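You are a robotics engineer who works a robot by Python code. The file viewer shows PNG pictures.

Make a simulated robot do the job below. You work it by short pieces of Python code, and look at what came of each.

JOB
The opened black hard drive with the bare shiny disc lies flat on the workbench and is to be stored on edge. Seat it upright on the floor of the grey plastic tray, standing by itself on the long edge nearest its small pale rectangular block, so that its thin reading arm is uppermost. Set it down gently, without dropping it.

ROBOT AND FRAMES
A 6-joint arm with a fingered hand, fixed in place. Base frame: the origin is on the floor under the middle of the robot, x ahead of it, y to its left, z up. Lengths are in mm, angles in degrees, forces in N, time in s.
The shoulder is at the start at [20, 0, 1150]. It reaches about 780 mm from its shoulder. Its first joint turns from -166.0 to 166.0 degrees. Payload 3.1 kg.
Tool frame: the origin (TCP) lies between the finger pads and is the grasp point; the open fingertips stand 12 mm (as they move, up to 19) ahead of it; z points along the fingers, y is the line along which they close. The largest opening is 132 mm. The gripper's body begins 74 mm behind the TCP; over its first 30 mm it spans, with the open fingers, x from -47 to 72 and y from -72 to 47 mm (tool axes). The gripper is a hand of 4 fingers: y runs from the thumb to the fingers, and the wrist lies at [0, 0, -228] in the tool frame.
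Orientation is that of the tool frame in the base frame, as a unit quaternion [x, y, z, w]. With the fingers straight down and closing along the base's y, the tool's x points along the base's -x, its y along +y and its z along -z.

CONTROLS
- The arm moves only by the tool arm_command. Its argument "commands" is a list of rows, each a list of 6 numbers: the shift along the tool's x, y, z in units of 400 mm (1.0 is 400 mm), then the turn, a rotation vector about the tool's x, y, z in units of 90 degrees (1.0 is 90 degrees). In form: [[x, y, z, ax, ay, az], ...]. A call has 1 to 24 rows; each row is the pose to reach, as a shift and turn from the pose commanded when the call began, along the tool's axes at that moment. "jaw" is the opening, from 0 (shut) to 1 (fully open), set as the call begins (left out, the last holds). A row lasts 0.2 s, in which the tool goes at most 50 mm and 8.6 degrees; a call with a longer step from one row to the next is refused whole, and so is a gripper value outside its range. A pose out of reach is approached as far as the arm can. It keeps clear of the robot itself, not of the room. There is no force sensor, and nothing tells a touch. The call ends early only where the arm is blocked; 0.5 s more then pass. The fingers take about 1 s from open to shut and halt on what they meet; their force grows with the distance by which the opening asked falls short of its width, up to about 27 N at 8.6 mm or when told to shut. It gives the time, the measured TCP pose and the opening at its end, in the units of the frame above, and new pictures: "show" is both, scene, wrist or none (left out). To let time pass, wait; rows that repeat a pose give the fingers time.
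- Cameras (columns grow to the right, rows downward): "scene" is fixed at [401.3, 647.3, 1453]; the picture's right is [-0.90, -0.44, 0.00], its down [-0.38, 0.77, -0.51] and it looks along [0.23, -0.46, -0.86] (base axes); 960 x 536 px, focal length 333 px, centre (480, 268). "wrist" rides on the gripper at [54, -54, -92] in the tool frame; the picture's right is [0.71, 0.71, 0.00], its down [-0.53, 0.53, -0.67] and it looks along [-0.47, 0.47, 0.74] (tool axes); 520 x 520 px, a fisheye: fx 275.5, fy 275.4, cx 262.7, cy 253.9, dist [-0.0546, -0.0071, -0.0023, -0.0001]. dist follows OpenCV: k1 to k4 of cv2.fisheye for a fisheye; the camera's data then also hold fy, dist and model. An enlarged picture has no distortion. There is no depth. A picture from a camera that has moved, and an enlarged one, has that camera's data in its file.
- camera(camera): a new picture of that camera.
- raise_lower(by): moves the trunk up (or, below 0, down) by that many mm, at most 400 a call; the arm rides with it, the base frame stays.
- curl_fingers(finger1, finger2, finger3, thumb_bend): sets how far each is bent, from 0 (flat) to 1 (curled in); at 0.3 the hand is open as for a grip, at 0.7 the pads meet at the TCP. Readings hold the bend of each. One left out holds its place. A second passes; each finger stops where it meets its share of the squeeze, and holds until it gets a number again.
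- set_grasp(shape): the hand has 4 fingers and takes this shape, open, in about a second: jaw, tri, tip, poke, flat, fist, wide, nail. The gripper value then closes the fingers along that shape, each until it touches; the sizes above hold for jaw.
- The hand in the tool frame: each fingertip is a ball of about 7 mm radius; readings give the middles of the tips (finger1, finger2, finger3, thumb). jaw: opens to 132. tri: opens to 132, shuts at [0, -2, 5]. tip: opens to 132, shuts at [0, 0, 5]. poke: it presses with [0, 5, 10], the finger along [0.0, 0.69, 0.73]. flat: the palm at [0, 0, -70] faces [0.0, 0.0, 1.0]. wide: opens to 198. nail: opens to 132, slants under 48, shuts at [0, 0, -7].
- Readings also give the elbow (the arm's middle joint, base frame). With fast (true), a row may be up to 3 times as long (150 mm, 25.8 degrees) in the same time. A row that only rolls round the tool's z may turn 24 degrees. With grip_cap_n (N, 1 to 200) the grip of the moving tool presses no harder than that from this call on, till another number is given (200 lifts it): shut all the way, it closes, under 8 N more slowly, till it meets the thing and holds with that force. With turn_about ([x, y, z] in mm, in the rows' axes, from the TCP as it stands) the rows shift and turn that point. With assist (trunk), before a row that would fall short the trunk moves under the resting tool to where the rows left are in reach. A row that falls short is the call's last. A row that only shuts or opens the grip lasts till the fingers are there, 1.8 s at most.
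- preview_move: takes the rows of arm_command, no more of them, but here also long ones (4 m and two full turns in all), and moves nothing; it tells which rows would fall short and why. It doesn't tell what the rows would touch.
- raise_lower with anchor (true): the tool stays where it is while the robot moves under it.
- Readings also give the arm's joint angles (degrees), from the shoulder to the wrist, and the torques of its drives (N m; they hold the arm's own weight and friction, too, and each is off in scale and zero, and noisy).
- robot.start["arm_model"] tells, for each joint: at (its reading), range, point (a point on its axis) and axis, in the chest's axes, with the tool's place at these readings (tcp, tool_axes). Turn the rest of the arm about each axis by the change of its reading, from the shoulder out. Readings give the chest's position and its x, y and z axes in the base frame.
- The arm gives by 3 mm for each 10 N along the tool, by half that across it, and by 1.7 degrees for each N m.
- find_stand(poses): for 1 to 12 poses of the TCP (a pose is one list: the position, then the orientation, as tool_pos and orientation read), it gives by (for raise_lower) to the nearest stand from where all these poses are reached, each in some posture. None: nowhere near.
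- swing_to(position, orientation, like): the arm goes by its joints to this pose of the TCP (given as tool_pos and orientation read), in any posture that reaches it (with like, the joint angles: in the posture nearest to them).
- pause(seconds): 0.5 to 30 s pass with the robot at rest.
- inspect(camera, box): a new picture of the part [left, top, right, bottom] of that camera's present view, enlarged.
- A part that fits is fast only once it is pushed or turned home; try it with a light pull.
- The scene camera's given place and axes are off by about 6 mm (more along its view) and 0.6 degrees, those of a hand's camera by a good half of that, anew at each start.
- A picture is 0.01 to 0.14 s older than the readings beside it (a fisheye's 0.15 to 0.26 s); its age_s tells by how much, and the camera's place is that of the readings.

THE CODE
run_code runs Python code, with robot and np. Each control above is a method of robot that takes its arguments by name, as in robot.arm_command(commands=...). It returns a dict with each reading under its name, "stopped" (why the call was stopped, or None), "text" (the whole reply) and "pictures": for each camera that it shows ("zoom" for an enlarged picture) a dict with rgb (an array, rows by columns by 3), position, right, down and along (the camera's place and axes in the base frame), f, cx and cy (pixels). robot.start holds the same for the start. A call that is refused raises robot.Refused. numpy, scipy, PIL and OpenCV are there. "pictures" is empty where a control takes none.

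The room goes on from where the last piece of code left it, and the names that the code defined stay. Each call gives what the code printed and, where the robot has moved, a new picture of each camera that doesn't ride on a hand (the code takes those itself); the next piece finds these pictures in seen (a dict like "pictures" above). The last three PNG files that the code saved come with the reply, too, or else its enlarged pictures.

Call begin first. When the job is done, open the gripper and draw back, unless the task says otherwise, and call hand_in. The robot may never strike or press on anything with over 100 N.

Request:
begin()

```text
The code runs in /workdir/runs/start0.
t: 0.0
tool_pos: [392.6, 239.3, 1124.1]
orientation: [-0.001, 1.0, -0.002, 0.0]
finger_gap: 131.9
shape: jaw
bend: [0.3, 0.3, 0.3, 0.3]
fingertips: [[72.0, 0.2, 4.4], [-0.3, 72.1, 5.4], [-71.3, 0.1, 4.9], [0.4, -73.2, 4.7]]
joint angles: [-32.7, 30.6, 0.0, 69.6, 0.0, 79.8, -57.3]
joint torques: [-0.76, -10.82, 1.24, -5.4, -0.09, 0.18, -0.09]
elbow: [164.0, 87.2, 1370.8]
trunk travel left (down, up): [-275.0, 111.0]
chest position: [0.4, 2.0, 1148.8]
chest axes: [[1.0, -0.0002, -0.0011], [0.0002, 1.0, -0.0014], [0.0011, 0.0014, 1.0]]
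at 0 s; pictures: scene
```

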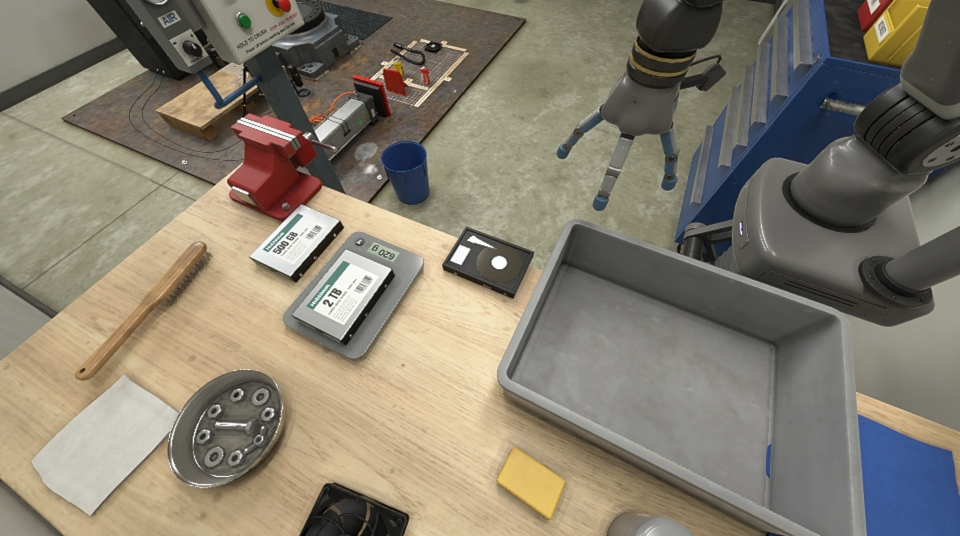

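```python
import json
print({k:v for k,v in robot.start.items() if k not in('pictures','text')})
for k,p in robot.start['pictures'].items(): print(k,{a:b for a,b in p.items() if a!='rgb'})
r=robot.inspect(camera='scene',box=[420,200,560,320])
from PIL import Image
Image.fromarray(r['pictures']['zoom']['rgb']).save('z1.png')
print({a:b for a,b in r['pictures']['zoom'].items() if a!='rgb'})
r=robot.camera(camera='wrist')
print(r['text'])
p=r['pictures']['wrist']
print({a:b for a,b in p.items() if a!='rgb'})
Image.fromarray(p['rgb']).save('w.png')
```

```text
{'stopped': None, 't': 0.0, 'tool_pos': [392.6, 239.3, 1124.1], 'orientation': [-0.001, 1.0, -0.002, 0.0], 'finger_gap': 131.9, 'shape': 'jaw', 'bend': [0.3, 0.3, 0.3, 0.3], 'fingertips': [[72.0, 0.2, 4.4], [-0.3, 72.1, 5.4], [-71.3, 0.1, 4.9], [0.4, -73.2, 4.7]], 'joint angles': [-32.7, 30.6, 0.0, 69.6, 0.0, 79.8, -57.3], 'joint torques': [-0.76, -10.82, 1.24, -5.4, -0.09, 0.18, -0.09], 'elbow': [164.0, 87.2, 1370.8], 'trunk travel left (down, up)': [-275.0, 111.0], 'chest position': [0.4, 2.0, 1148.8], 'chest axes': [[1.0, -0.0002, -0.0011], [0.0002, 1.0, -0.0014], [0.0011, 0.0014, 1.0]], 'arm_model': {'at': [-32.65, 30.6, 0.0, 69.62, 0.01, 79.77, -57.34], 'range': [[-164.0, 164.0], [-84.0, 118.0], [0.0, 0.0], [2.0, 147.0], [-164.0, 164.0], [-115.0, 115.0], [-172.0, 172.0]], 'point': [[18.9, -1.4, -150.4], [18.8, -1.6, 0.7], [54.0, 21.0, 71.7], [160.6, 89.2, 220.3], [237.3, 138.3, 238.2], [389.6, 235.9, 205.9], [389.7, 236.0, 135.9]], 'axis': [[0.0011, 0.0014, -1.0], [-0.5395, 0.842, 0.0006], [0.0, 0.0, 0.0], [-0.5395, 0.842, 0.0006], [0.8288, 0.5312, -0.1758], [-0.5395, 0.842, 0.0008], [0.0011, 0.0016, -1.0]], 'slides': [False, False, False, False, False, False, False], 'tcp': [389.9, 236.3, -22.0], 'tool_axes': [[-1.0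, 0.0002, -0.0011], [0.0002, 1.0, 0.0016], [0.0011, 0.0016, -1.0]]}}
scene {'position': array([ 401.3,  647.3, 1453. ]), 'right': array([-0.8988, -0.4384,  0.    ]), 'down': array([-0.3759,  0.7708, -0.5144]), 'along': array([ 0.2255, -0.4623, -0.8575]), 'f': 332.7, 'cx': 480.0, 'cy': 268.0, 'age_s': 0.101}
wrist {'position': array([ 336.8,  184.6, 1217.1]), 'right': array([-0.7068,  0.7074, -0.0016]), 'down': array([0.5265, 0.5276, 0.6667]), 'along': array([ 0.4726,  0.4703, -0.7454]), 'f': 275.5, 'cx': 262.7, 'cy': 253.9, 'fy': 275.4, 'dist': array([-0.0546, -0.0071, -0.0023, -0.0001]), 'model': 'fisheye', 'age_s': 0.184}
{'position': array([ 401.3,  647.3, 1453. ]), 'right': array([-0.8988, -0.4384,  0.    ]), 'down': array([-0.3759,  0.7708, -0.5144]), 'along': array([ 0.2255, -0.4623, -0.8575]), 'f': 1485.9, 'cx': 435.3, 'cy': 303.7, 'age_s': 0.101}
taken
{'position': array([ 336.8,  184.6, 1217.1]), 'right': array([-0.7068,  0.7074, -0.0016]), 'down': array([0.5265, 0.5276, 0.6667]), 'along': array([ 0.4726,  0.4703, -0.7454]), 'f': 275.5, 'cx': 262.7, 'cy': 253.9, 'fy': 275.4, 'dist': array([-0.0546, -0.0071, -0.0023, -0.0001]), 'model': 'fisheye', 'age_s': 0.184}
at 0 s; pictures: z1.png, w.png
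```

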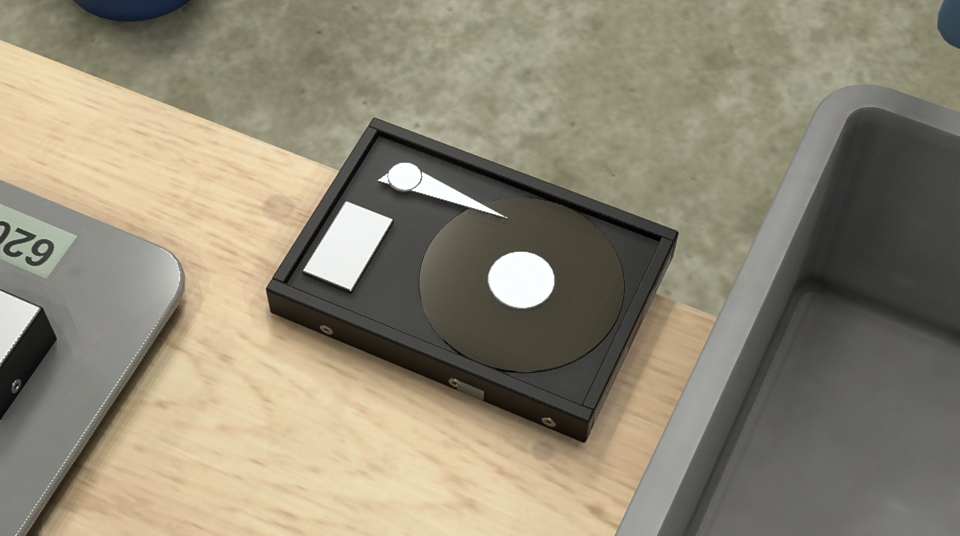

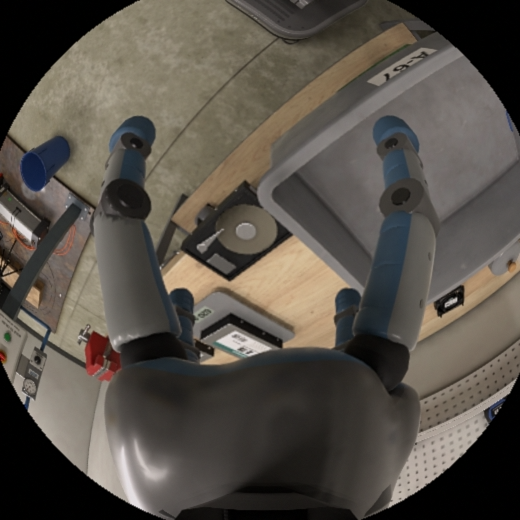

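```python
import cv2
from scipy.spatial.transform import Rotation as Rot
def ray(p,u,v):
    if p.get('model')=='fisheye':
        K=np.array([[p['f'],0,p['cx']],[0,p['fy'],p['cy']],[0,0,1]])
        x,y=(u-p['cx'])/p['f'],(v-p['cy'])/p['fy']
        td=np.hypot(x,y); th=td; k=p['dist']
        for i in range(20):
            f=th*(1+k[0]*th**2+k[1]*th**4+k[2]*th**6+k[3]*th**8)-td
            df=1+3*k[0]*th**2+5*k[1]*th**4+7*k[2]*th**6+9*k[3]*th**8
            th-=f/df
        d=np.array([np.sin(th)*x/td,np.sin(th)*y/td,np.cos(th)])
    else:
        d=np.array([(u-p['cx'])/p['f'],(v-p['cy'])/p['f'],1.])
    w=d[0]*np.array(p['right'])+d[1]*np.array(p['down'])+d[2]*np.array(p['along'])
    return np.array(p['position'],float),w/np.linalg.norm(w)
def proj(p,X):
    d=np.array(X,float)-p['position']
    c=np.array([d@p['right'],d@p['down'],d@p['along']])
    if p.get('model')=='fisheye':
        r=np.hypot(c[0],c[1]); th=np.arctan2(r,c[2]);k=p['dist']
        td=th*(1+k[0]*th**2+k[1]*th**4+k[2]*th**6+k[3]*th**8)
        return np.array([p['cx']+p['f']*td*c[0]/r,p['cy']+p['fy']*td*c[1]/r])
    return np.array([p['cx']+p['f']*c[0]/c[2],p['cy']+p['f']*c[1]/c[2]])
def onz(p,u,v,z):
    o,d=ray(p,u,v); return o+d*(z-o[2])/d[2]
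def tri(obs):
    A=np.zeros((3,3));b=np.zeros(3);rs=[]
    for p,u,v in obs:
        o,d=ray(p,u,v);M=np.eye(3)-np.outer(d,d);A+=M;b+=M@o;rs.append((o,M))
    X=np.linalg.solve(A,b)
    return X,[np.linalg.norm(M@(X-o)) for o,M in rs]
def zoom(cam,box,name):
    r=robot.inspect(camera=cam,box=box); p=r['pictures']['zoom']
    Image.fromarray(p['rgb']).save(name); return p
def cam(c,name):
    p=robot.camera(camera=c)['pictures'][c]; Image.fromarray(p['rgb']).save(name); return p
np.set_printoptions(precision=1,suppress=True)
S0=robot.start['pictures']['scene']
Z1=zoom('scene',[420,200,560,320],'z1.png')
W1=zoom('wrist',[170,165,310,305],'w1.png')
print({a:b for a,b in W1.items() if a!='rgb'},W1['rgb'].shape)
Z2=zoom('scene',[480,200,900,536],'z2.png')
```

```text
{'position': array([ 336.8,  184.6, 1217.1]), 'right': array([-0.7,  0.7, -0. ]), 'down': array([0.5, 0.5, 0.7]), 'along': array([ 0.5,  0.5, -0.7]), 'f': 944.1, 'cx': 348.4, 'cy': 333.6, 'age_s': 0.184} (520, 520, 3)
at 0 s; pictures: z1.png, w1.png, z2.png
```

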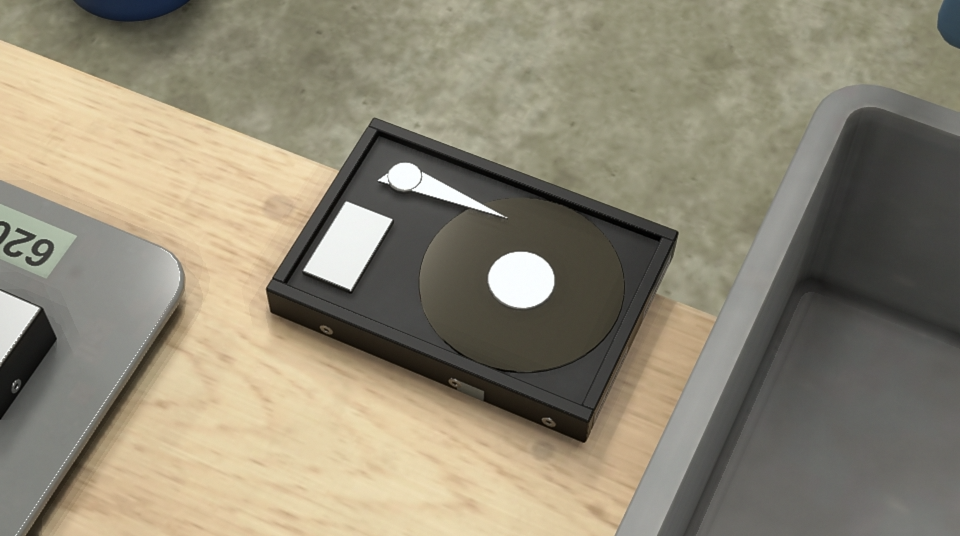

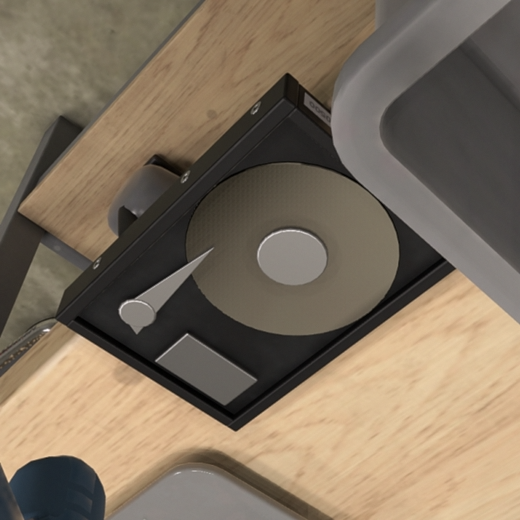

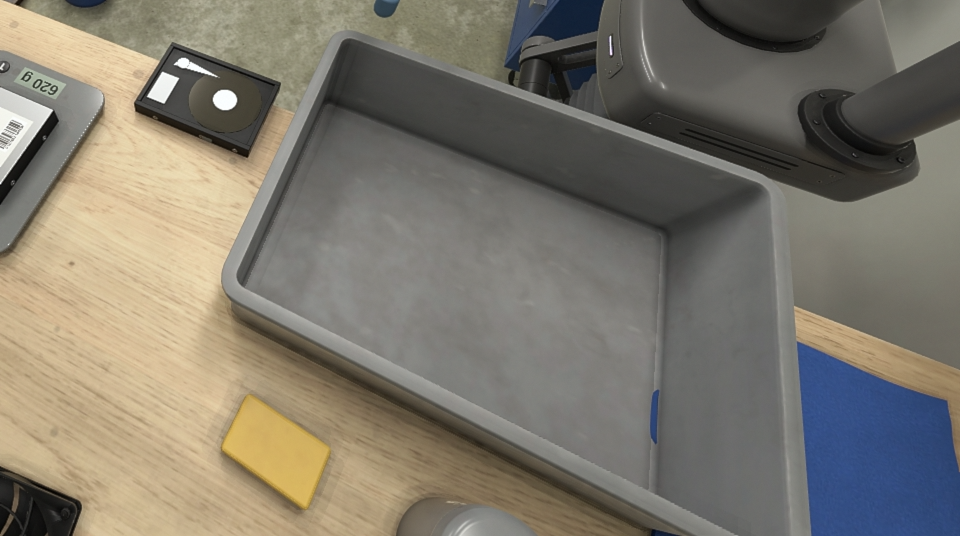

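```python
for n,a,b in [('A',(374,119),(58,319)),('B',(677,233),(297,106)),('D',(267,288),(236,430)),('hub',(521,279),(292,257)),('piv',(404,176),(135,313)),('tip',(507,217),(213,247))]:
    print(n,*tri([(Z1,*a),(W1,*b)]))
for z in (860,870,880,890,900,925):
    P=[onz(Z1,*a,z) for a in [(374,119),(677,233),(590,413),(267,288)]]
    print(z,P,[np.linalg.norm(P[i]-P[(i+1)%4]).round(1) for i in range(4)])
```

```text
A [610.1 282.1 915.5] [np.float64(0.7705904003333425), np.float64(0.7705904003333115)]
B [462.7 283.8 921.6] [np.float64(0.6117170977333495), np.float64(0.611717097733113)]
D [610.4 381.4 914.1] [np.float64(0.3855646668103061), np.float64(0.3855646668102419)]
hub [515.3 330.2 915. ] [np.float64(0.04343723783999213), np.float64(0.04343723784013897)]
piv [584.3 303.6 914.6] [np.float64(0.19451704746571924), np.float64(0.19451704746569273)]
tip [533.6 304.3 915.7] [np.float64(0.24785326289743898), np.float64(0.24785326289739382)]
860 [array([632.4, 243.8, 860. ]), array([470.5, 241.3, 860. ]), array([470.4, 348.4, 860. ]), array([631.9, 354.4, 860. ])] [np.float64(162.0), np.float64(107.1), np.float64(161.6), np.float64(110.7)]
870 [array([628.5, 250.6, 870. ]), array([469.3, 248.2, 870. ]), array([469.2, 353.5, 870. ]), array([628. , 359.4, 870. ])] [np.float64(159.2), np.float64(105.3), np.float64(158.9), np.float64(108.8)]
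880 [array([624.6, 257.4, 880. ]), array([468.1, 255. , 880. ]), array([468. , 358.5, 880. ]), array([624.1, 364.3, 880. ])] [np.float64(156.5), np.float64(103.5), np.float64(156.2), np.float64(107.0)]
890 [array([620.7, 264.2, 890. ]), array([467. , 261.9, 890. ]), array([466.9, 363.6, 890. ]), array([620.2, 369.3, 890. ])] [np.float64(153.8), np.float64(101.7), np.float64(153.4), np.float64(105.1)]
900 [array([616.8, 271. , 900. ]), array([465.8, 268.7, 900. ]), array([465.7, 368.6, 900. ]), array([616.3, 374.2, 900. ])] [np.float64(151.0), np.float64(99.9), np.float64(150.7), np.float64(103.2)]
925 [array([607.1, 288. , 925. ]), array([462.9, 285.8, 925. ]), array([462.8, 381.2, 925. ]), array([606.6, 386.5, 925. ])] [np.float64(144.2), np.float64(95.4), np.float64(143.9), np.float64(98.6)]
at 0 s; pictures: none, as the robot has not moved
```

```python
for z in (885,890,895):
    print('edge',z,[onz(Z1,*a,z) for a in [(0,42),(335,169),(660,294),(715,316)]],[onz(Z2,*a,z) for a in [(795,307),(959,371)]])
    print(' bottom corners',[onz(Z1,*a,z) for a in [(271,312),(586,441)]], onz(W1,289,73,z))
    print(' W edge',[onz(W1,*a,z) for a in [(0,405),(57,325)]])
print('floor',[onz(Z2,*a,893) for a in [(330,103),(667,232),(655,490),(250,280)]])
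for z in (1000,1010,1020,1040,1060):
    print('rim',z,[onz(Z2,*a,z) for a in [(340,27),(785,180),(215,290),(808,535)]], onz(W1,335,110,z))
Z3=zoom('scene',[520,0,760,220],'z3.png')
W0=cam('wrist','w.png')
```

```text
edge 885 [array([812.4, 299.5, 885. ]), array([625.6, 295.2, 885. ]), array([462.5, 292.4, 885. ]), array([436.4, 292.4, 885. ])] [array([-103.2,  284.7,  885. ]), array([-240.1,  283.2,  885. ])]
 bottom corners [array([614.4, 376.9, 885. ]), array([463.8, 374. , 885. ])] [469.6 284.7 885. ]
 W edge [array([706.6, 303.8, 885. ]), array([640.1, 293.9, 885. ])]
edge 890 [array([808.7, 302.5, 890. ]), array([623.7, 298.3, 890. ]), array([462. , 295.6, 890. ]), array([436.1, 295.5, 890. ])] [array([-98.7, 287.9, 890. ]), array([-234.4,  286.4,  890. ])]
 bottom corners [array([612.5, 379.3, 890. ]), array([463.3, 376.4, 890. ])] [467.6 283.2 890. ]
 W edge [array([701., 302., 890.]), array([635.6, 292.3, 890. ])]
edge 895 [array([805.1, 305.6, 895. ]), array([621.7, 301.4, 895. ]), array([461.4, 298.7, 895. ]), array([435.7, 298.7, 895. ])] [array([-94.3, 291.1, 895. ]), array([-228.8,  289.6,  895. ])]
 bottom corners [array([610.6, 381.7, 895. ]), array([462.7, 378.8, 895. ])] [465.6 281.7 895. ]
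 W edge [array([695.5, 300.2, 895. ]), array([631. , 290.6, 895. ])]
floor [array([401. , 264.6, 893. ]), array([ 21.6, 261.4, 893. ]), array([ 24.9, 515.5, 893. ]), array([406.6, 505.5, 893. ])]
rim 1000 [array([ 422.5,  239.4, 1000. ]), array([  -2.2,  233.6, 1000. ]), array([ 428.4,  552.7, 1000. ]), array([   3.5,  522.6, 1000. ])] [ 422.8  265.2 1000. ]
rim 1010 [array([ 422.1,  248.4, 1010. ]), array([   6.7,  242.7, 1010. ]), array([ 427.8,  554.8, 1010. ]), array([  12.3,  525.4, 1010. ])] [ 418.9  261.5 1010. ]
rim 1020 [array([ 421.6,  257.4, 1020. ]), array([  15.6,  251.9, 1020. ]), array([ 427.2,  556.9, 1020. ]), array([  21.1,  528.1, 1020. ])] [ 414.9  257.8 1020. ]
rim 1040 [array([ 420.6,  275.4, 1040. ]), array([  33.4,  270.1, 1040. ]), array([ 426. ,  561.1, 1040. ]), array([  38.6,  533.6, 1040. ])] [ 407.   250.3 1040. ]
rim 1060 [array([ 419.7,  293.4, 1060. ]), array([  51.2,  288.4, 1060. ]), array([ 424.8,  565.2, 1060. ]), array([  56.2,  539.1, 1060. ])] [ 399.1  242.9 1060. ]
at 0 s; pictures: z3.png, w.png
```

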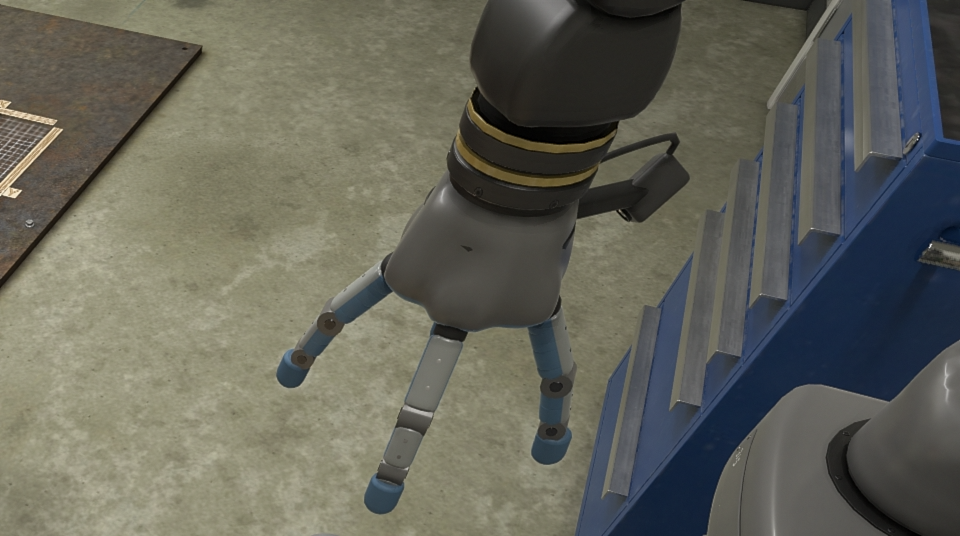

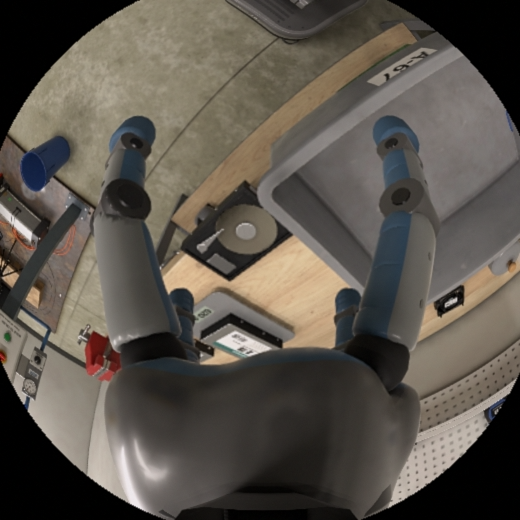

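```python
def show(r,tag=''):
    print(tag,'t',r['t'],'pos',r['tool_pos'],'q',r['orientation'],'gap',r['finger_gap'],'bend',r['bend'],'tips',r['fingertips'],'stop',r['stopped'])
Z=[[0]*6]
ims=[]
for shp in ['tri','tip','jaw']:
    r=robot.set_grasp(shape=shp); show(r,shp)
    for j in (0.75,0.5,0.2):
        r=robot.arm_command(commands=Z,jaw=j); show(r,f'  {j}')
    ims.append(robot.inspect(camera='scene',box=[540,60,720,230])['pictures']['zoom']['rgb'][:,200:760])
for b in (0.2,0.1,0.0):
    r=robot.curl_fingers(finger1=b,finger3=b); show(r,f'curl {b}')
ims.append(robot.inspect(camera='scene',box=[540,60,720,230])['pictures']['zoom']['rgb'][:,200:760])
Image.fromarray(np.vstack([np.hstack(ims[:2]),np.hstack(ims[2:])])).save('shapes.png')
r=robot.set_grasp(shape='jaw'); show(r)
```

```text
tri t 0.9 pos [392.6, 239.4, 1124.3] q [-0.001, 1.0, -0.002, 0.0] gap 131.9 bend [0.3, 0.3, 0.3, 0.3] tips [[72.0, 0.2, 4.4], [-0.3, 72.1, 5.4], [-71.3, 0.1, 4.9], [0.4, -73.2, 4.7]] stop None
  0.75 t 3.5 pos [390.0, 238.6, 1126.5] q [-0.001, 1.0, -0.002, 0.0] gap 98.2 bend [0.4, 0.4, 0.4, 0.4] tips [[55.4, -0.4, 5.3], [0.8, 56.5, 5.2], [-55.8, 0.3, 4.9], [-0.2, -56.5, 6.6]] stop None
  0.5 t 5.0 pos [390.1, 238.6, 1126.4] q [-0.001, 1.0, -0.002, 0.0] gap 65.2 bend [0.5, 0.5, 0.5, 0.5] tips [[39.1, -0.2, 4.6], [0.8, 38.5, 5.3], [-38.1, 0.3, 5.2], [0.2, -39.8, 4.5]] stop None
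  0.2 t 6.5 pos [390.1, 238.6, 1126.4] q [-0.001, 1.0, -0.002, 0.0] gap 24.4 bend [0.64, 0.64, 0.64, 0.63] tips [[17.6, 0.1, 3.6], [0.4, 16.4, 4.2], [-16.8, -0.5, 3.7], [0.4, -17.7, 4.7]] stop None
tip t 7.3 pos [390.1, 238.6, 1126.4] q [-0.001, 1.0, -0.002, 0.0] gap 124.1 bend [0.13, 0.31, 0.13, 0.33] tips [[88.6, -0.4, -2.4], [-0.2, 70.9, 5.4], [-89.2, 0.7, -3.4], [0.4, -71.1, 6.2]] stop None
  0.75 t 8.8 pos [390.1, 238.6, 1126.4] q [-0.001, 1.0, -0.002, 0.0] gap 97.1 bend [0.07, 0.4, 0.07, 0.41] tips [[93.0, -0.4, -6.4], [0.2, 56.1, 6.1], [-93.3, 0.2, -6.8], [-0.5, -56.4, 4.4]] stop None
  0.5 t 10.3 pos [390.1, 238.6, 1126.4] q [-0.001, 1.0, -0.002, 0.0] gap 64.5 bend [0.11, 0.51, 0.09, 0.5] tips [[91.3, 0.0, -4.6], [0.2, 38.5, 4.5], [-92.8, 0.7, -5.8], [0.3, -38.7, 4.6]] stop None
  0.2 t 12.1 pos [390.1, 238.6, 1126.4] q [-0.001, 1.0, -0.002, 0.0] gap 23.2 bend [0.09, 0.63, 0.06, 0.63] tips [[92.7, 0.1, -6.2], [0.4, 18.8, 4.8], [-96.1, -0.2, -9.7], [0.4, -19.1, 5.1]] stop None
jaw t 12.9 pos [390.1, 238.6, 1126.4] q [-0.001, 1.0, -0.002, 0.0] gap 125.1 bend [0.3, 0.31, 0.29, 0.33] tips [[69.2, -0.4, 8.0], [-0.3, 71.6, 6.0], [-74.1, -0.3, 5.9], [0.5, -71.0, 6.6]] stop None
  0.75 t 14.2 pos [390.1, 238.6, 1126.4] q [-0.001, 1.0, -0.002, 0.0] gap 96.1 bend [0.41, 0.41, 0.4, 0.41] tips [[55.3, 0.0, 4.8], [0.3, 54.5, 5.5], [-56.1, -0.2, 4.7], [-0.1, -56.5, 4.7]] stop None
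  0.5 t 15.6 pos [390.1, 238.6, 1126.4] q [-0.001, 1.0, -0.002, 0.0] gap 64.5 bend [0.51, 0.52, 0.51, 0.5] tips [[37.5, 0.3, 5.2], [0.2, 36.9, 5.3], [-38.2, -0.1, 4.9], [0.2, -39.3, 4.3]] stop None
  0.2 t 17.1 pos [390.1, 238.6, 1126.4] q [-0.001, 1.0, -0.002, 0.0] gap 23.7 bend [0.66, 0.67, 0.67, 0.63] tips [[15.2, 0.1, 2.8], [0.1, 14.5, 2.8], [-13.9, -0.3, 2.1], [0.7, -16.0, 4.4]] stop None
curl 0.2 t 18.4 pos [390.1, 238.6, 1126.4] q [-0.001, 1.0, -0.002, 0.0] gap 58.0 bend [0.32, 0.62, 0.32, 0.62] tips [[70.0, -0.8, 3.7], [0.0, 20.1, 5.1], [-69.8, -0.5, 4.2], [0.0, -20.0, 5.6]] stop None
curl 0.1 t 19.4 pos [390.1, 238.6, 1126.4] q [-0.001, 1.0, -0.002, 0.0] gap 79.9 bend [0.1, 0.62, 0.1, 0.62] tips [[92.1, 0.6, -5.8], [0.0, 20.1, 5.1], [-92.6, 0.1, -5.7], [0.0, -20.0, 5.6]] stop None
curl 0.0 t 20.2 pos [390.1, 238.6, 1126.4] q [-0.001, 1.0, -0.002, 0.0] gap 85.1 bend [0.05, 0.62, 0.05, 0.62] tips [[96.9, 0.2, -10.9], [0.0, 20.1, 5.1], [-96.9, -0.3, -10.4], [0.0, -20.0, 5.6]] stop None
 t 21.1 pos [390.1, 238.6, 1126.4] q [-0.001, 1.0, -0.002, 0.0] gap 130.6 bend [0.3, 0.31, 0.29, 0.31] tips [[72.8, -0.7, 4.6], [-0.2, 71.9, 5.5], [-73.4, 0.1, 6.2], [0.3, -71.5, 4.3]] stop None
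at 21 s; pictures: scene, shapes.png
```

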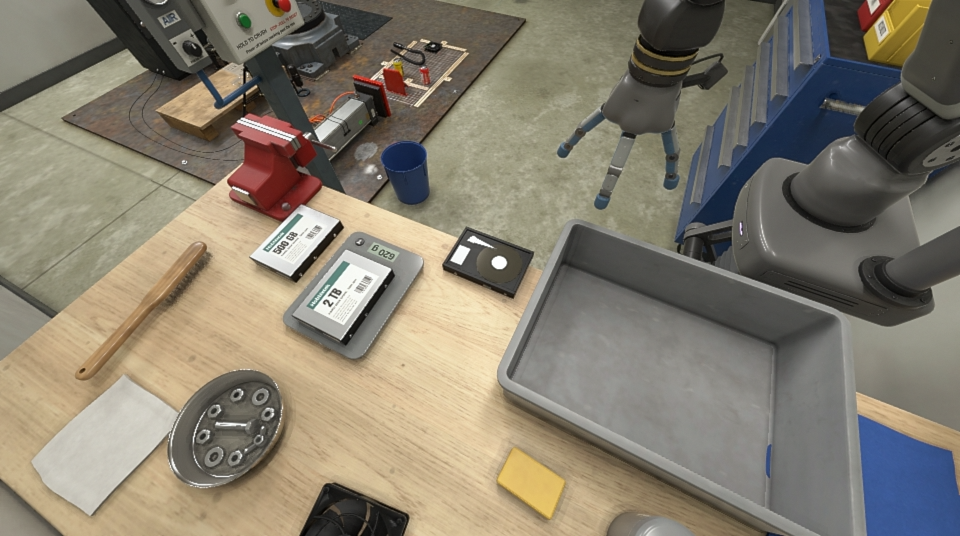

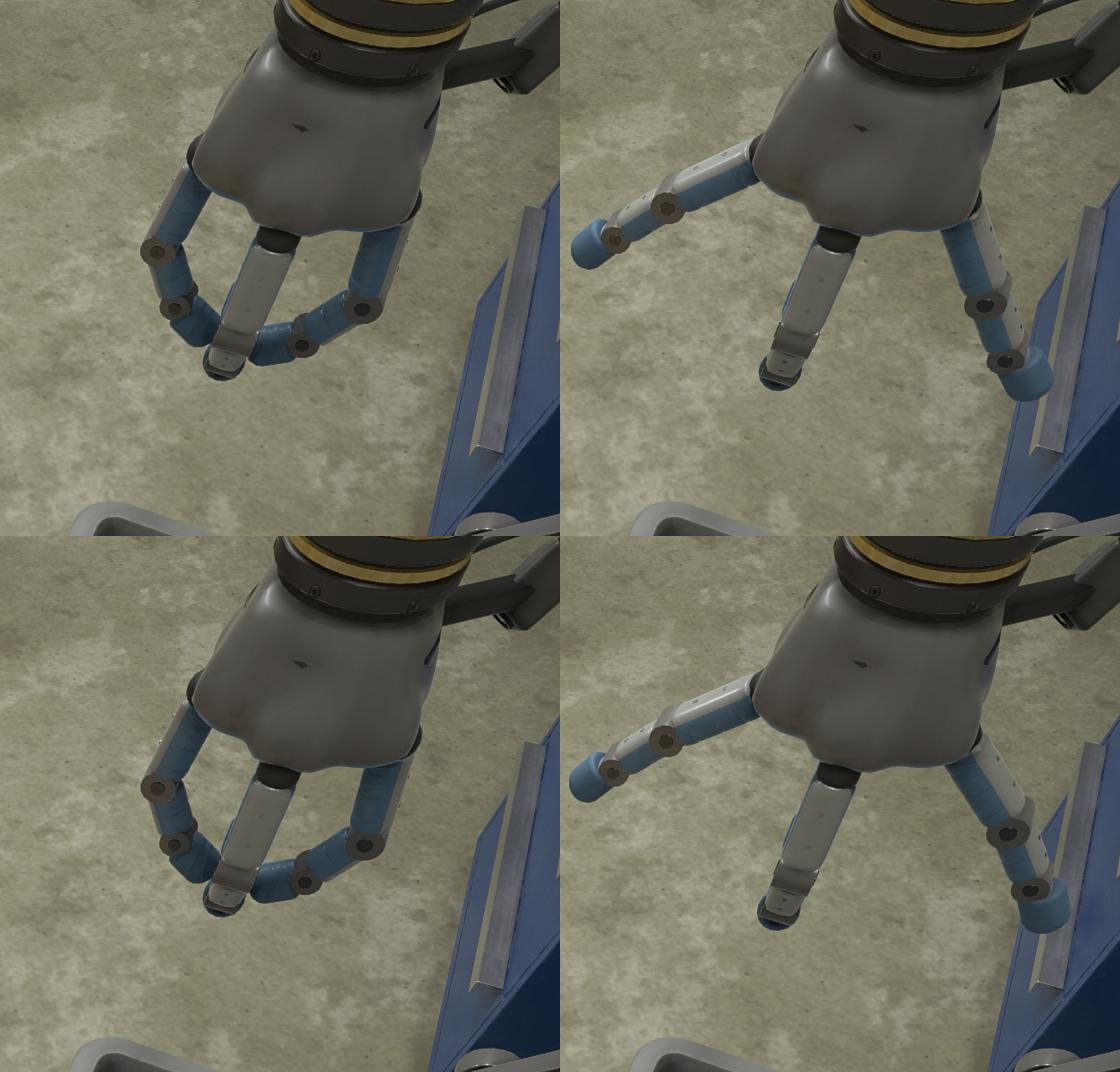

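```python
from scipy.optimize import least_squares
AM=robot.start['arm_model']
def fk(q,dz=0,full=False):
    R=np.eye(3);t=np.zeros(3);pts=[]
    for i in range(7):
        a=np.array(AM['axis'][i]);p=np.array(AM['point'][i])
        pts.append(R@p+t)
        if np.linalg.norm(a)<.5: continue
        Ri=Rot.from_rotvec(a/np.linalg.norm(a)*np.radians(q[i]-AM['at'][i])).as_matrix()
        t=R@(p-Ri@p)+t;R=R@Ri
    c=np.array([0.4,2.0,1148.8+dz])
    P=R@np.array(AM['tcp'])+t+c; M=R@np.array(AM['tool_axes']).T
    return (P,M,[p+c for p in pts]) if full else (P,M)
def ik(P,M,q0,dz=0):
    idx=[0,1,3,4,5,6]
    def f(x):
        q=np.zeros(7);q[idx]=x;p,m=fk(q,dz)
        return np.r_[p-P,200*Rot.from_matrix(m@M.T).as_rotvec()]
    s=least_squares(f,np.array(q0,float)[idx]);q=np.zeros(7);q[idx]=s.x
    return q,np.linalg.norm(s.fun)
last=r
def pose(r=None):
    r=r or last
    return np.array(r['tool_pos'],float),Rot.from_quat(r['orientation']).as_matrix()
def rows_to(P,M,step=25,ang=5,P0=None,M0=None,minn=1):
    if P0 is None: P0,M0=pose()
    d=M0.T@(np.array(P)-P0); rv=np.degrees(Rot.from_matrix(M0.T@M).as_rotvec())
    n=int(max(minn,np.ceil(np.linalg.norm(d)/step),np.ceil(np.linalg.norm(rv)/ang)))
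    return n,d,rv
def goto(P,M=None,step=25,ang=5,quiet=False,**kw):
    global last
    if M is None: M=pose()[1]
    for it in range(8):
        n,d,rv=rows_to(P,M,step,ang)
        m=min(n,24)
        rows=[list(map(float,np.r_[d/400,rv/90]*(i+1)/n)) for i in range(m)]
        last=robot.arm_command(commands=rows,**kw)
        if last['stopped']: print('STOPPED',last['stopped']); break
        if m==n: break
    p,m_=pose()
    if not quiet: print('at',p,'err',p-P,'ang',np.degrees(Rot.from_matrix(m_@M.T).as_rotvec()),'q',last['joint angles'],'chest',last['chest position'][2])
    return last
def Rz(a): return Rot.from_euler('z',a,degrees=True).as_matrix()
def Rx(a): return Rot.from_euler('x',a,degrees=True).as_matrix()
def Ry(a): return Rot.from_euler('y',a,degrees=True).as_matrix()
DOWN=np.diag([-1.,1,-1])
# side grasp: z along +y, camera (tool [1,-1,0]) on top
def side(psi,tilt):
    M=np.array([[1,0,0],[0,0,-1],[0,1,0]],float).T@Rz(-45)
    return Rz(-psi)@Rx(tilt)@M
print(side(0,0)@np.array([1,-1,0])/2**.5, side(20,10)[:,2])
q=last['joint angles']
for dz in (0,-50,-100,-150):
    print('dz',dz)
    print(' top',ik(np.array([537,331,905.]),DOWN,q,dz))
    print(' top',ik(np.array([535,316,905.]),Rz(-20)@DOWN,q,dz))
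    qq=[-10,60,0,70,-80,70,0]
    for tilt,P in [(10,[550,270,903]),(-20,[550,300,1000]),(-50,[530,300,1080]),(-90,[450,350,1160]),(-90,[250,400,1160]),(-90,[250,400,985])]:
        qq,e=ik(np.array(P,float),side(20,tilt),qq,dz); print('  side',tilt,P,qq,round(e,1))
```

```text
[-0.  0.  1.] [0.3 0.9 0.2]
dz 0
 top (array([-32.6,  85.1,   0. ,  14.1,  -0. ,  71.7, -57.4]), np.float64(43.342537500030744))
 top (array([-31.5,  85. ,   0. ,  14.1,  -0. ,  73.1, -38.5]), np.float64(36.9187197172175))
  side 10 [550, 270, 903] [  -7.3  104.6    0.    35.1 -242.5   80.8   -9.4] 0.0
  side -20 [550, 300, 1000] [ -12.1   61.6    0.    74.9 -261.    53.6    1.4] 0.0
  side -50 [530, 300, 1080] [ -19.4   46.6    0.    63.1 -319.7   50.    63.4] 0.0
  side -90 [450, 350, 1160] [ -39.1   58.8    0.    14.1 -360.    99.3  104.1] 37.4
  side -90 [250, 400, 1160] [ -60.    74.6    0.   -23.8 -360.   129.3  125. ] 0.0
  side -90 [250, 400, 985] [ -60.   107.     0.   -49.9 -360.   123.   125. ] 0.0
dz -50
 top (array([-32.6,  80.1,   0. ,  14.1,  -0. ,  76.5, -57.4]), np.float64(43.6520994990191))
 top (array([-31.5,  80. ,   0. ,  14.1,  -0. ,  78. , -38.5]), np.float64(37.27687666293858))
  side 10 [550, 270, 903] [  -7.3   90.3    0.    54.6 -241.8   83.1  -14. ] 0.0
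  side -20 [550, 300, 1000] [ -12.1   54.6    0.    76.9 -264.7   53.     7.6] 0.0
  side -50 [530, 300, 1080] [ -19.4   44.6    0.    56.2 -323.8   57.1   70.3] 0.0
  side -90 [450, 350, 1160] [ -39.1   54.     0.    14.1 -360.   100.9  104.1] 52.6
  side -90 [250, 400, 1160] [ -60.    58.7    0.    -1.2 -360.   122.6  125. ] 0.0
  side -90 [250, 400, 985] [ -60.    99.1    0.   -46.1 -360.   127.   125. ] 0.0
dz -100
 top (array([-32.6,  75.2,   0. ,  14.1,  -0. ,  80.7, -57.4]), np.float64(46.79814695645787))
 top (array([-31.5,  75.1,   0. ,  14.1,  -0. ,  82.2, -38.5]), np.float64(40.49195614865423))
  side 10 [550, 270, 903] [  -7.3   79.6    0.    65.8 -241.8   83.3  -14.4] 0.0
  side -20 [550, 300, 1000] [ -12.1   48.5    0.    76.8 -269.4   52.7   15.4] 0.0
  side -50 [530, 300, 1080] [ -19.4   45.2    0.    44.6 -327.2   66.2   77.3] 0.0
  side -90 [450, 350, 1160] [ -39.1   49.5    0.    14.1 -360.   101.8  104.1] 70.3
  side -90 [250, 400, 1160] [ -60.    46.1    0.    14.1 -360.   116.6  125. ] 17.0
  side -90 [250, 400, 985] [ -60.    90.3    0.   -39.8 -360.   129.6  125. ] 0.0
dz -150
 top (array([-32.6,  70.4,   0. ,  14.1,  -0. ,  84.3, -57.4]), np.float64(52.718592675295206))
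 top (array([-31.5,  70.2,   0. ,  14.1,  -0. ,  85.8, -38.5]), np.float64(46.508698451031655))
  side 10 [550, 270, 903] [  -7.3   70.3    0.    73.2 -242.    82.5  -12.8] 0.0
  side -20 [550, 300, 1000] [ -12.1   43.6    0.    74.5 -274.9   52.9   24.4] 0.0
  side -50 [530, 300, 1080] [ -19.4   55.5    0.    14.1 -330.    83.2   88.2] 1.3
  side -90 [450, 350, 1160] [ -39.1   45.1    0.    14.1 -360.   102.   104.1] 90.2
  side -90 [250, 400, 1160] [ -60.    41.2    0.    14.1 -360.   116.9  125. ] 40.1
  side -90 [250, 400, 985] [ -60.    36.3    0.    58.4 -360.    85.4  125. ] 0.0
at 21 s; pictures: none, as the robot has not moved
```

```python
def check(P,M,n=8,dz=None,P0=None,M0=None,q=None):
    if P0 is None: P0,M0=pose()
    if q is None: q=last['joint angles']
    if dz is None: dz=last['chest position'][2]-1148.8
    rv=Rot.from_matrix(M0.T@M).as_rotvec()
    for i in range(1,n+1):
        s=i/n;p=P0+s*(np.array(P)-P0);m=M0@Rot.from_rotvec(rv*s).as_matrix()
        q,e=ik(p,m,q,dz);_,_,pts=fk(q,dz,True)
        print(p,'q',q,'e',round(e,1),'elbow',pts[3],'wrist',pts[5])
    return q
def preview(P,M,n=8):
    _,d,rv=rows_to(P,M)
    return robot.preview_move(commands=[list(map(float,np.r_[d/400,rv/90]*(i+1)/n)) for i in range(n)])['text']
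PA=np.array([490,200,1090.]);MA=side(0,-50)
q=check(PA,MA)
print(preview(PA,MA))
print('--')
q=check([530,220,900],side(0,-20),P0=PA-[0,0,150],M0=MA,q=q,dz=-150)
```

```text
[ 402.6  233.8 1121.9] q [-28.7  36.3   0.   61.5   5.2  85.7 -45.9] e 0.0 elbow [ 185.3   91.2 1351.4] wrist [ 424.2  221.9 1348.4]
[ 415.1  228.9 1117.3] q [-24.6  41.1   0.   55.1  10.9  89.8 -33.9] e 0.0 elbow [ 206.1   85.8 1334.9] wrist [ 453.7  199.  1339.9]
[ 427.6  224.1 1112.8] q [-20.6  44.7   0.   50.8  16.8  91.9 -21.5] e 0.0 elbow [ 222.2   76.6 1321.4] wrist [ 477.1  172.4 1329.1]
[ 440.1  219.3 1108.2] q [-16.9  46.8   0.   49.7  22.6  91.4  -9.1] e 0.0 elbow [ 232.7   65.  1313.3] wrist [ 493.3  144.  1316.6]
[ 452.5  214.5 1103.7] q [-13.5  47.2   0.   51.7  28.1  88.5   2.9] e 0.0 elbow [ 237.3   52.5 1311.6] wrist [ 502.1  115.9 1303.1]
[ 465.   209.7 1099.1] q [-10.5  46.3   0.   56.3  33.3  83.6  14.2] e 0.0 elbow [ 237.1   40.8 1315.2] wrist [ 503.7   90.3 1289.4]
[ 477.5  204.8 1094.5] q [-8.2 44.5  0.  62.3 38.2 77.2 25.1] e 0.0 elbow [ 233.4   30.9 1322. ] wrist [ 499.1   69.  1276.3]
[ 490.  200. 1090.] q [-6.5 42.3  0.  68.8 42.8 69.9 35.8] e 0.0 elbow [ 227.4   23.8 1330.3] wrist [ 490.    53.6 1264.6]
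every row is in reach
fingertips at the last pose, as now bent (base frame): [[543.0, 242.0, 1119.0], [542.0, 164.0, 1052.0], [439.0, 164.0, 1052.0], [440.0, 242.0, 1119.0]]
--
[495.  202.5 935. ] q [-5.4 44.3  0.  68.5 47.  70.2 32.5] e 0.0 elbow [ 233.8   20.4 1173. ] wrist [ 495.    45.  1099.7]
[500. 205. 930.] q [-4.4 46.5  0.  67.9 51.1 70.7 29.2] e 0.0 elbow [ 240.6   17.1 1164.6] wrist [ 500.   37. 1084.]
[505.  207.5 925. ] q [-3.5 48.9  0.  67.  55.  71.6 26.2] e 0.0 elbow [ 247.6   14.1 1155.2] wrist [ 505.    29.8 1067.7]
[510. 210. 920.] q [-2.7 51.5  0.  65.8 58.9 72.7 23.5] e 0.0 elbow [ 254.6   11.3 1144.6] wrist [ 510.    23.4 1050.8]
[515.  212.5 915. ] q [-2.  54.3  0.  64.3 62.6 74.1 21. ] e 0.0 elbow [ 261.6    8.7 1132.7] wrist [ 515.    17.7 1033.3]
[520. 215. 910.] q [-1.4 57.4  0.  62.3 66.2 75.6 18.8] e 0.0 elbow [ 268.5    6.5 1119.5] wrist [ 520.    12.9 1015.3]
[525.  217.5 905. ] q [-1.  60.7  0.  59.8 69.6 77.4 17. ] e 0.0 elbow [ 275.     4.6 1104.9] wrist [525.    8.9 996.9]
[530. 220. 900.] q [-0.6 64.3  0.  56.8 72.9 79.3 15.7] e 0.0 elbow [ 281.1    3.1 1088.7] wrist [530.    5.9 978. ]
at 21 s; pictures: scene
```

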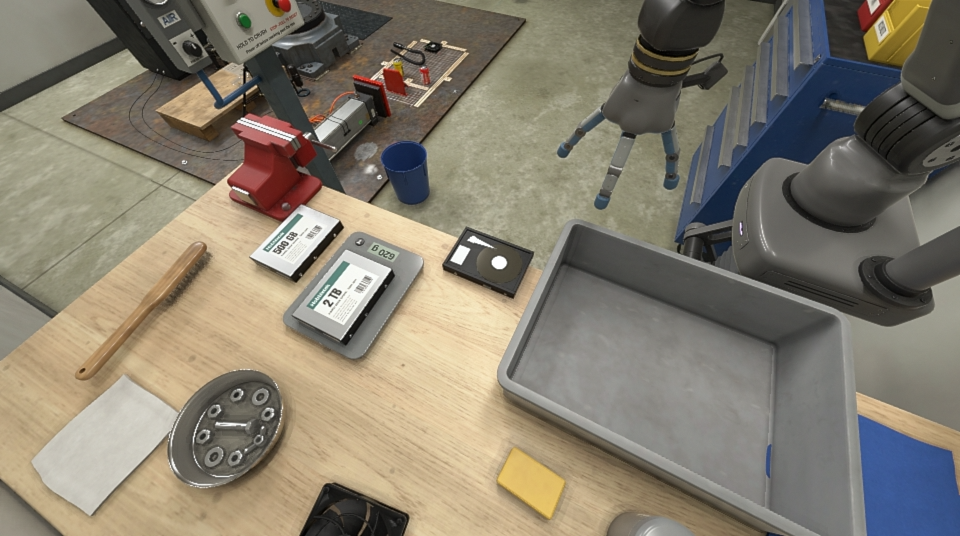

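```python
goto(PA,MA)
last=robot.pause(seconds=0.5)
V1=cam('wrist','v1.png'); V1pose=pose()
c=proj(V1,[537,331,910]);print(c)
V1z=zoom('wrist',[int(c[0]-80),int(c[1]-80),int(c[0]+80),int(c[1]+80)],'v1z.png')
```

```text
at [ 489.6  199.  1089.3] err [-0.4 -1.  -0.7] ang [ 0.   0.1 -0.3] q [-6.3, 41.5, 0.0, 70.2, 43.0, 69.5, 35.4] chest 1150.0
[303.8 132.1]
at 28 s; pictures: scene, v1.png, v1z.png
```

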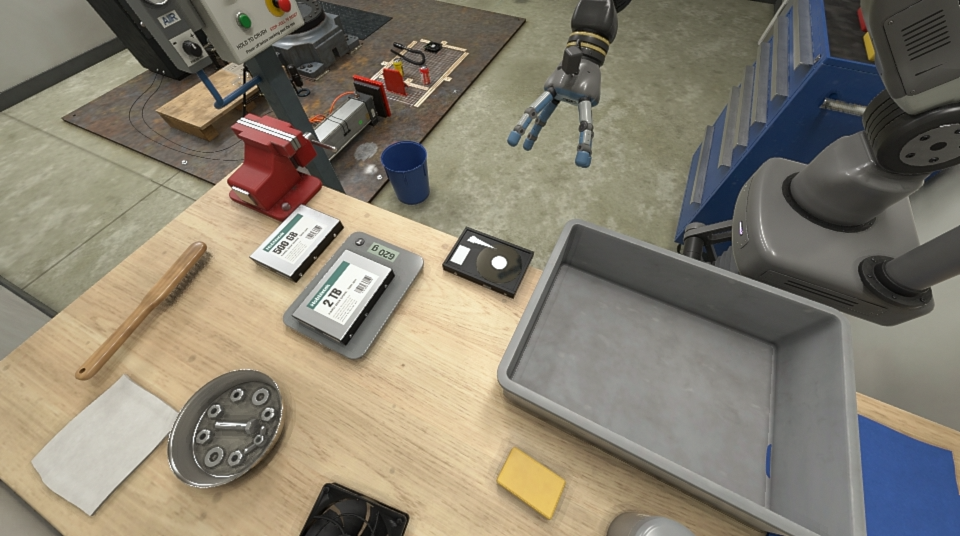

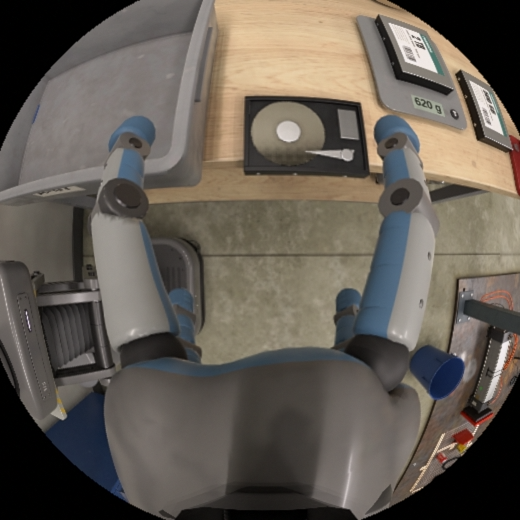

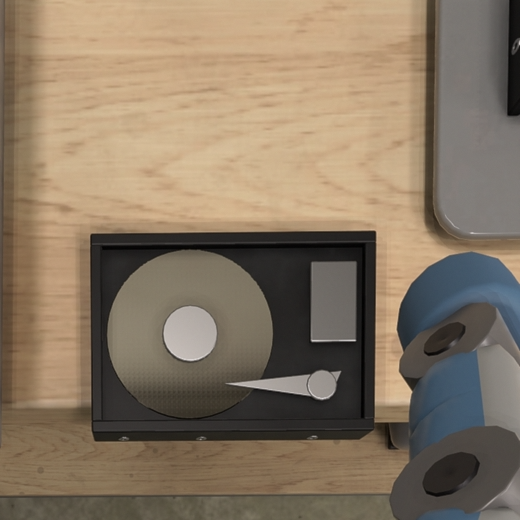

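```python
goto([530,200,1100],side(0,-35))
last=robot.raise_lower(by=-130); show(last)
last=robot.pause(seconds=0.5)
V2=cam('wrist','v2.png'); V2pose=pose()
c=proj(V2,[537,320,910]);print(c)
V2z=zoom('wrist',[int(c[0]-100),max(0,int(c[1]-100)),int(c[0]+100),max(0,int(c[1]-100))+200],'v2z.png')
```

```text
at [ 529.   200.4 1100.2] err [-1.   0.4  0.2] ang [0.2 0.3 0. ] q [-1.4, 53.8, 0.0, 54.8, 56.9, 78.6, 30.4] chest 1150.0
 t 31.5 pos [530.6, 201.4, 971.0] q [0.819, 0.339, 0.176, -0.428] gap 131.3 bend [0.3, 0.3, 0.29, 0.31] tips [[72.8, -0.7, 4.6], [-0.3, 73.7, 4.9], [-73.4, 0.1, 6.2], [-0.5, -71.4, 4.7]] stop None
[273.  121.5]
at 32 s; pictures: scene, v2.png, v2z.png
```

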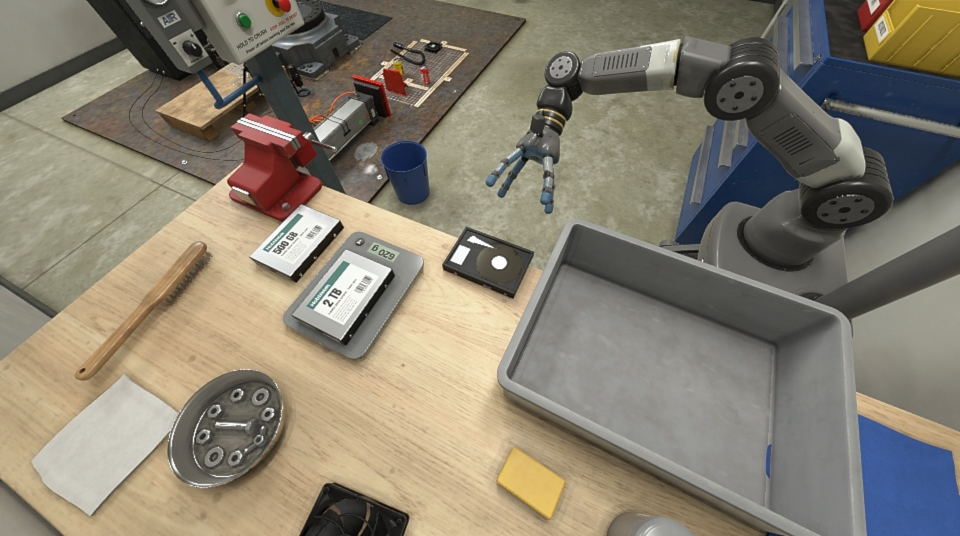

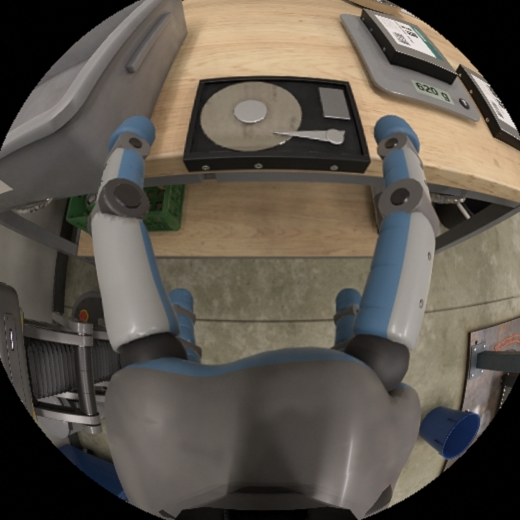

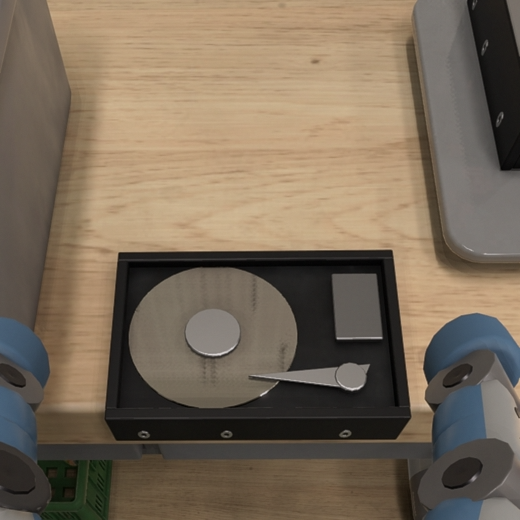

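```python
last=robot.raise_lower(by=-70); show(last)
goto([540,220,903],side(0,0),jaw=0.6)
last=robot.pause(seconds=0.5); show(last)
V3=cam('wrist','v3.png'); V3pose=pose()
c=proj(V3,[537,300,910]);print(c)
V3z=zoom('wrist',[int(c[0]-130),max(0,int(c[1]-130)),int(c[0]+130),max(0,int(c[1]-130))+260],'v3z.png')
S3z=zoom('scene',[420,150,600,310],'s3z.png')
```

```text
t 33.4 pos [529.4, 201.2, 900.8] q [0.819, 0.338, 0.176, -0.428] gap 131.3 bend [0.3, 0.3, 0.29, 0.31] tips [[72.8, -0.7, 4.6], [-0.3, 73.7, 4.9], [-73.4, 0.1, 6.2], [-0.5, -71.4, 4.7]] stop None
at [540.5 219.6 902.2] err [ 0.5 -0.4 -0.8] ang [-0.1 -0.  -0. ] q [1.0, 69.9, 0.0, 50.9, 89.4, 90.8, 14.0] chest 949.4
 t 35.8 pos [540.6, 219.6, 902.0] q [0.654, 0.272, 0.27, -0.652] gap 78.7 bend [0.46, 0.46, 0.46, 0.46] tips [[45.7, -0.4, 5.2], [0.3, 47.5, 5.1], [-45.9, 0.2, 4.9], [0.5, -45.6, 5.1]] stop None
[258.7 157.3]
at 36 s; pictures: scene, v3.png, v3z.png, s3z.png
```

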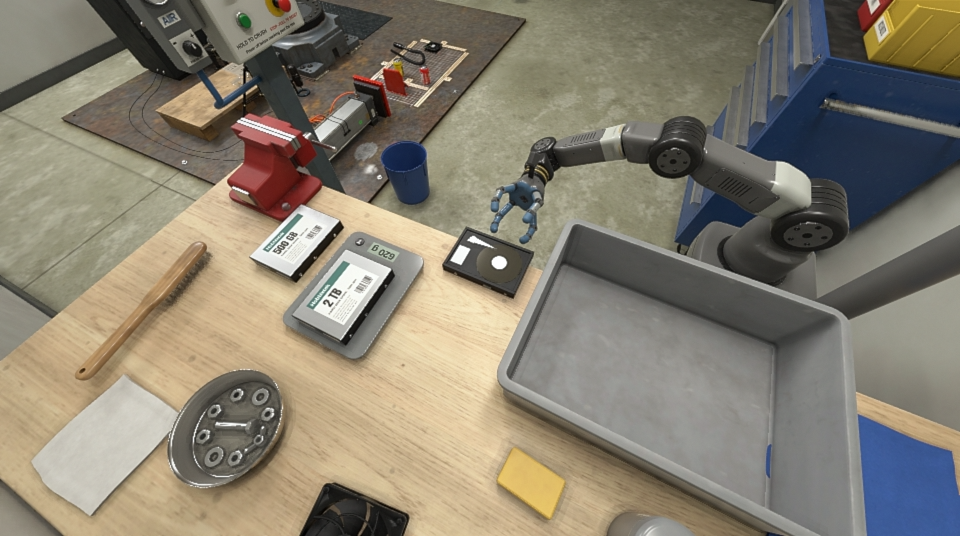

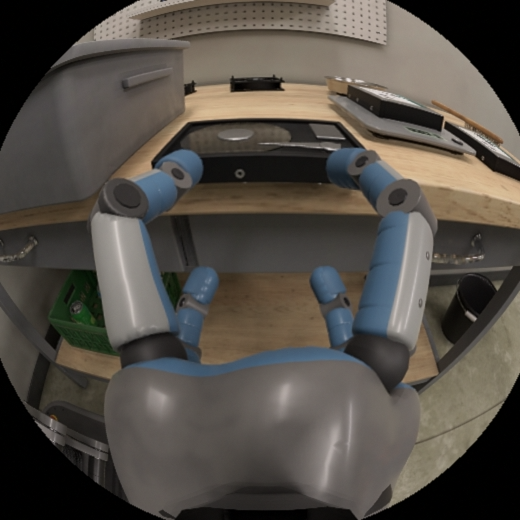

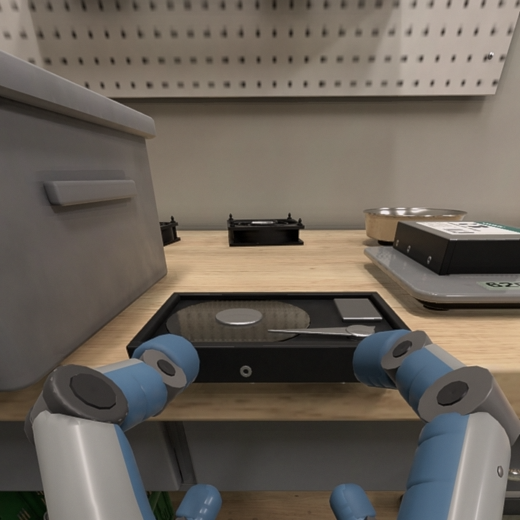

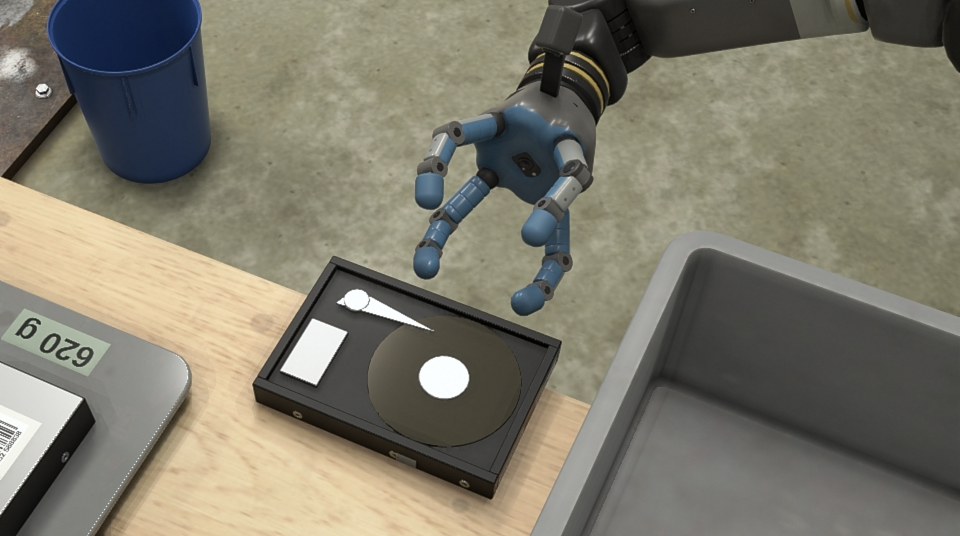

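```python
def crop(p,c,h=20,s=8,g=0.6):
    im=p['rgb']; x0,y0=int(c[0])-h,int(c[1])-h
    pad=np.pad(im,((100,100),(100,100),(0,0)))
    a=pad[y0+100:y0+100+2*h,x0+100:x0+100+2*h]
    a=(255*(a/255.)**g).astype(np.uint8)
    a=cv2.resize(a,None,fx=s,fy=s,interpolation=cv2.INTER_CUBIC)
    cx,cy=int((c[0]-x0+.5)*s),int((c[1]-y0+.5)*s)
    cv2.drawMarker(a,(cx,cy),(255,0,0),cv2.MARKER_CROSS,14,1)
    cv2.putText(a,f'{c[0]:.0f},{c[1]:.0f}',(3,14),cv2.FONT_HERSHEY_SIMPLEX,.5,(255,255,0),1)
    return a
rowsim=[]
for p,cs in [(V1z,[(90,234),(376,231),(375,419),(91,421)]),(V2z,[(118,252),(393,250),(411,417),(106,419)]),(Z1,[(590,413),(267,288),(374,119),(677,233)])]:
    rowsim.append(np.hstack([crop(p,c,h=26,s=6) for c in cs]))
Image.fromarray(np.vstack(rowsim)).save('crops.png')
V3b=zoom('wrist',[200,130,330,260],'v3b.png')
V3c=zoom('wrist',[400,140,510,250],'v3c.png')
```

```text
at 36 s; pictures: crops.png, v3b.png, v3c.png
```

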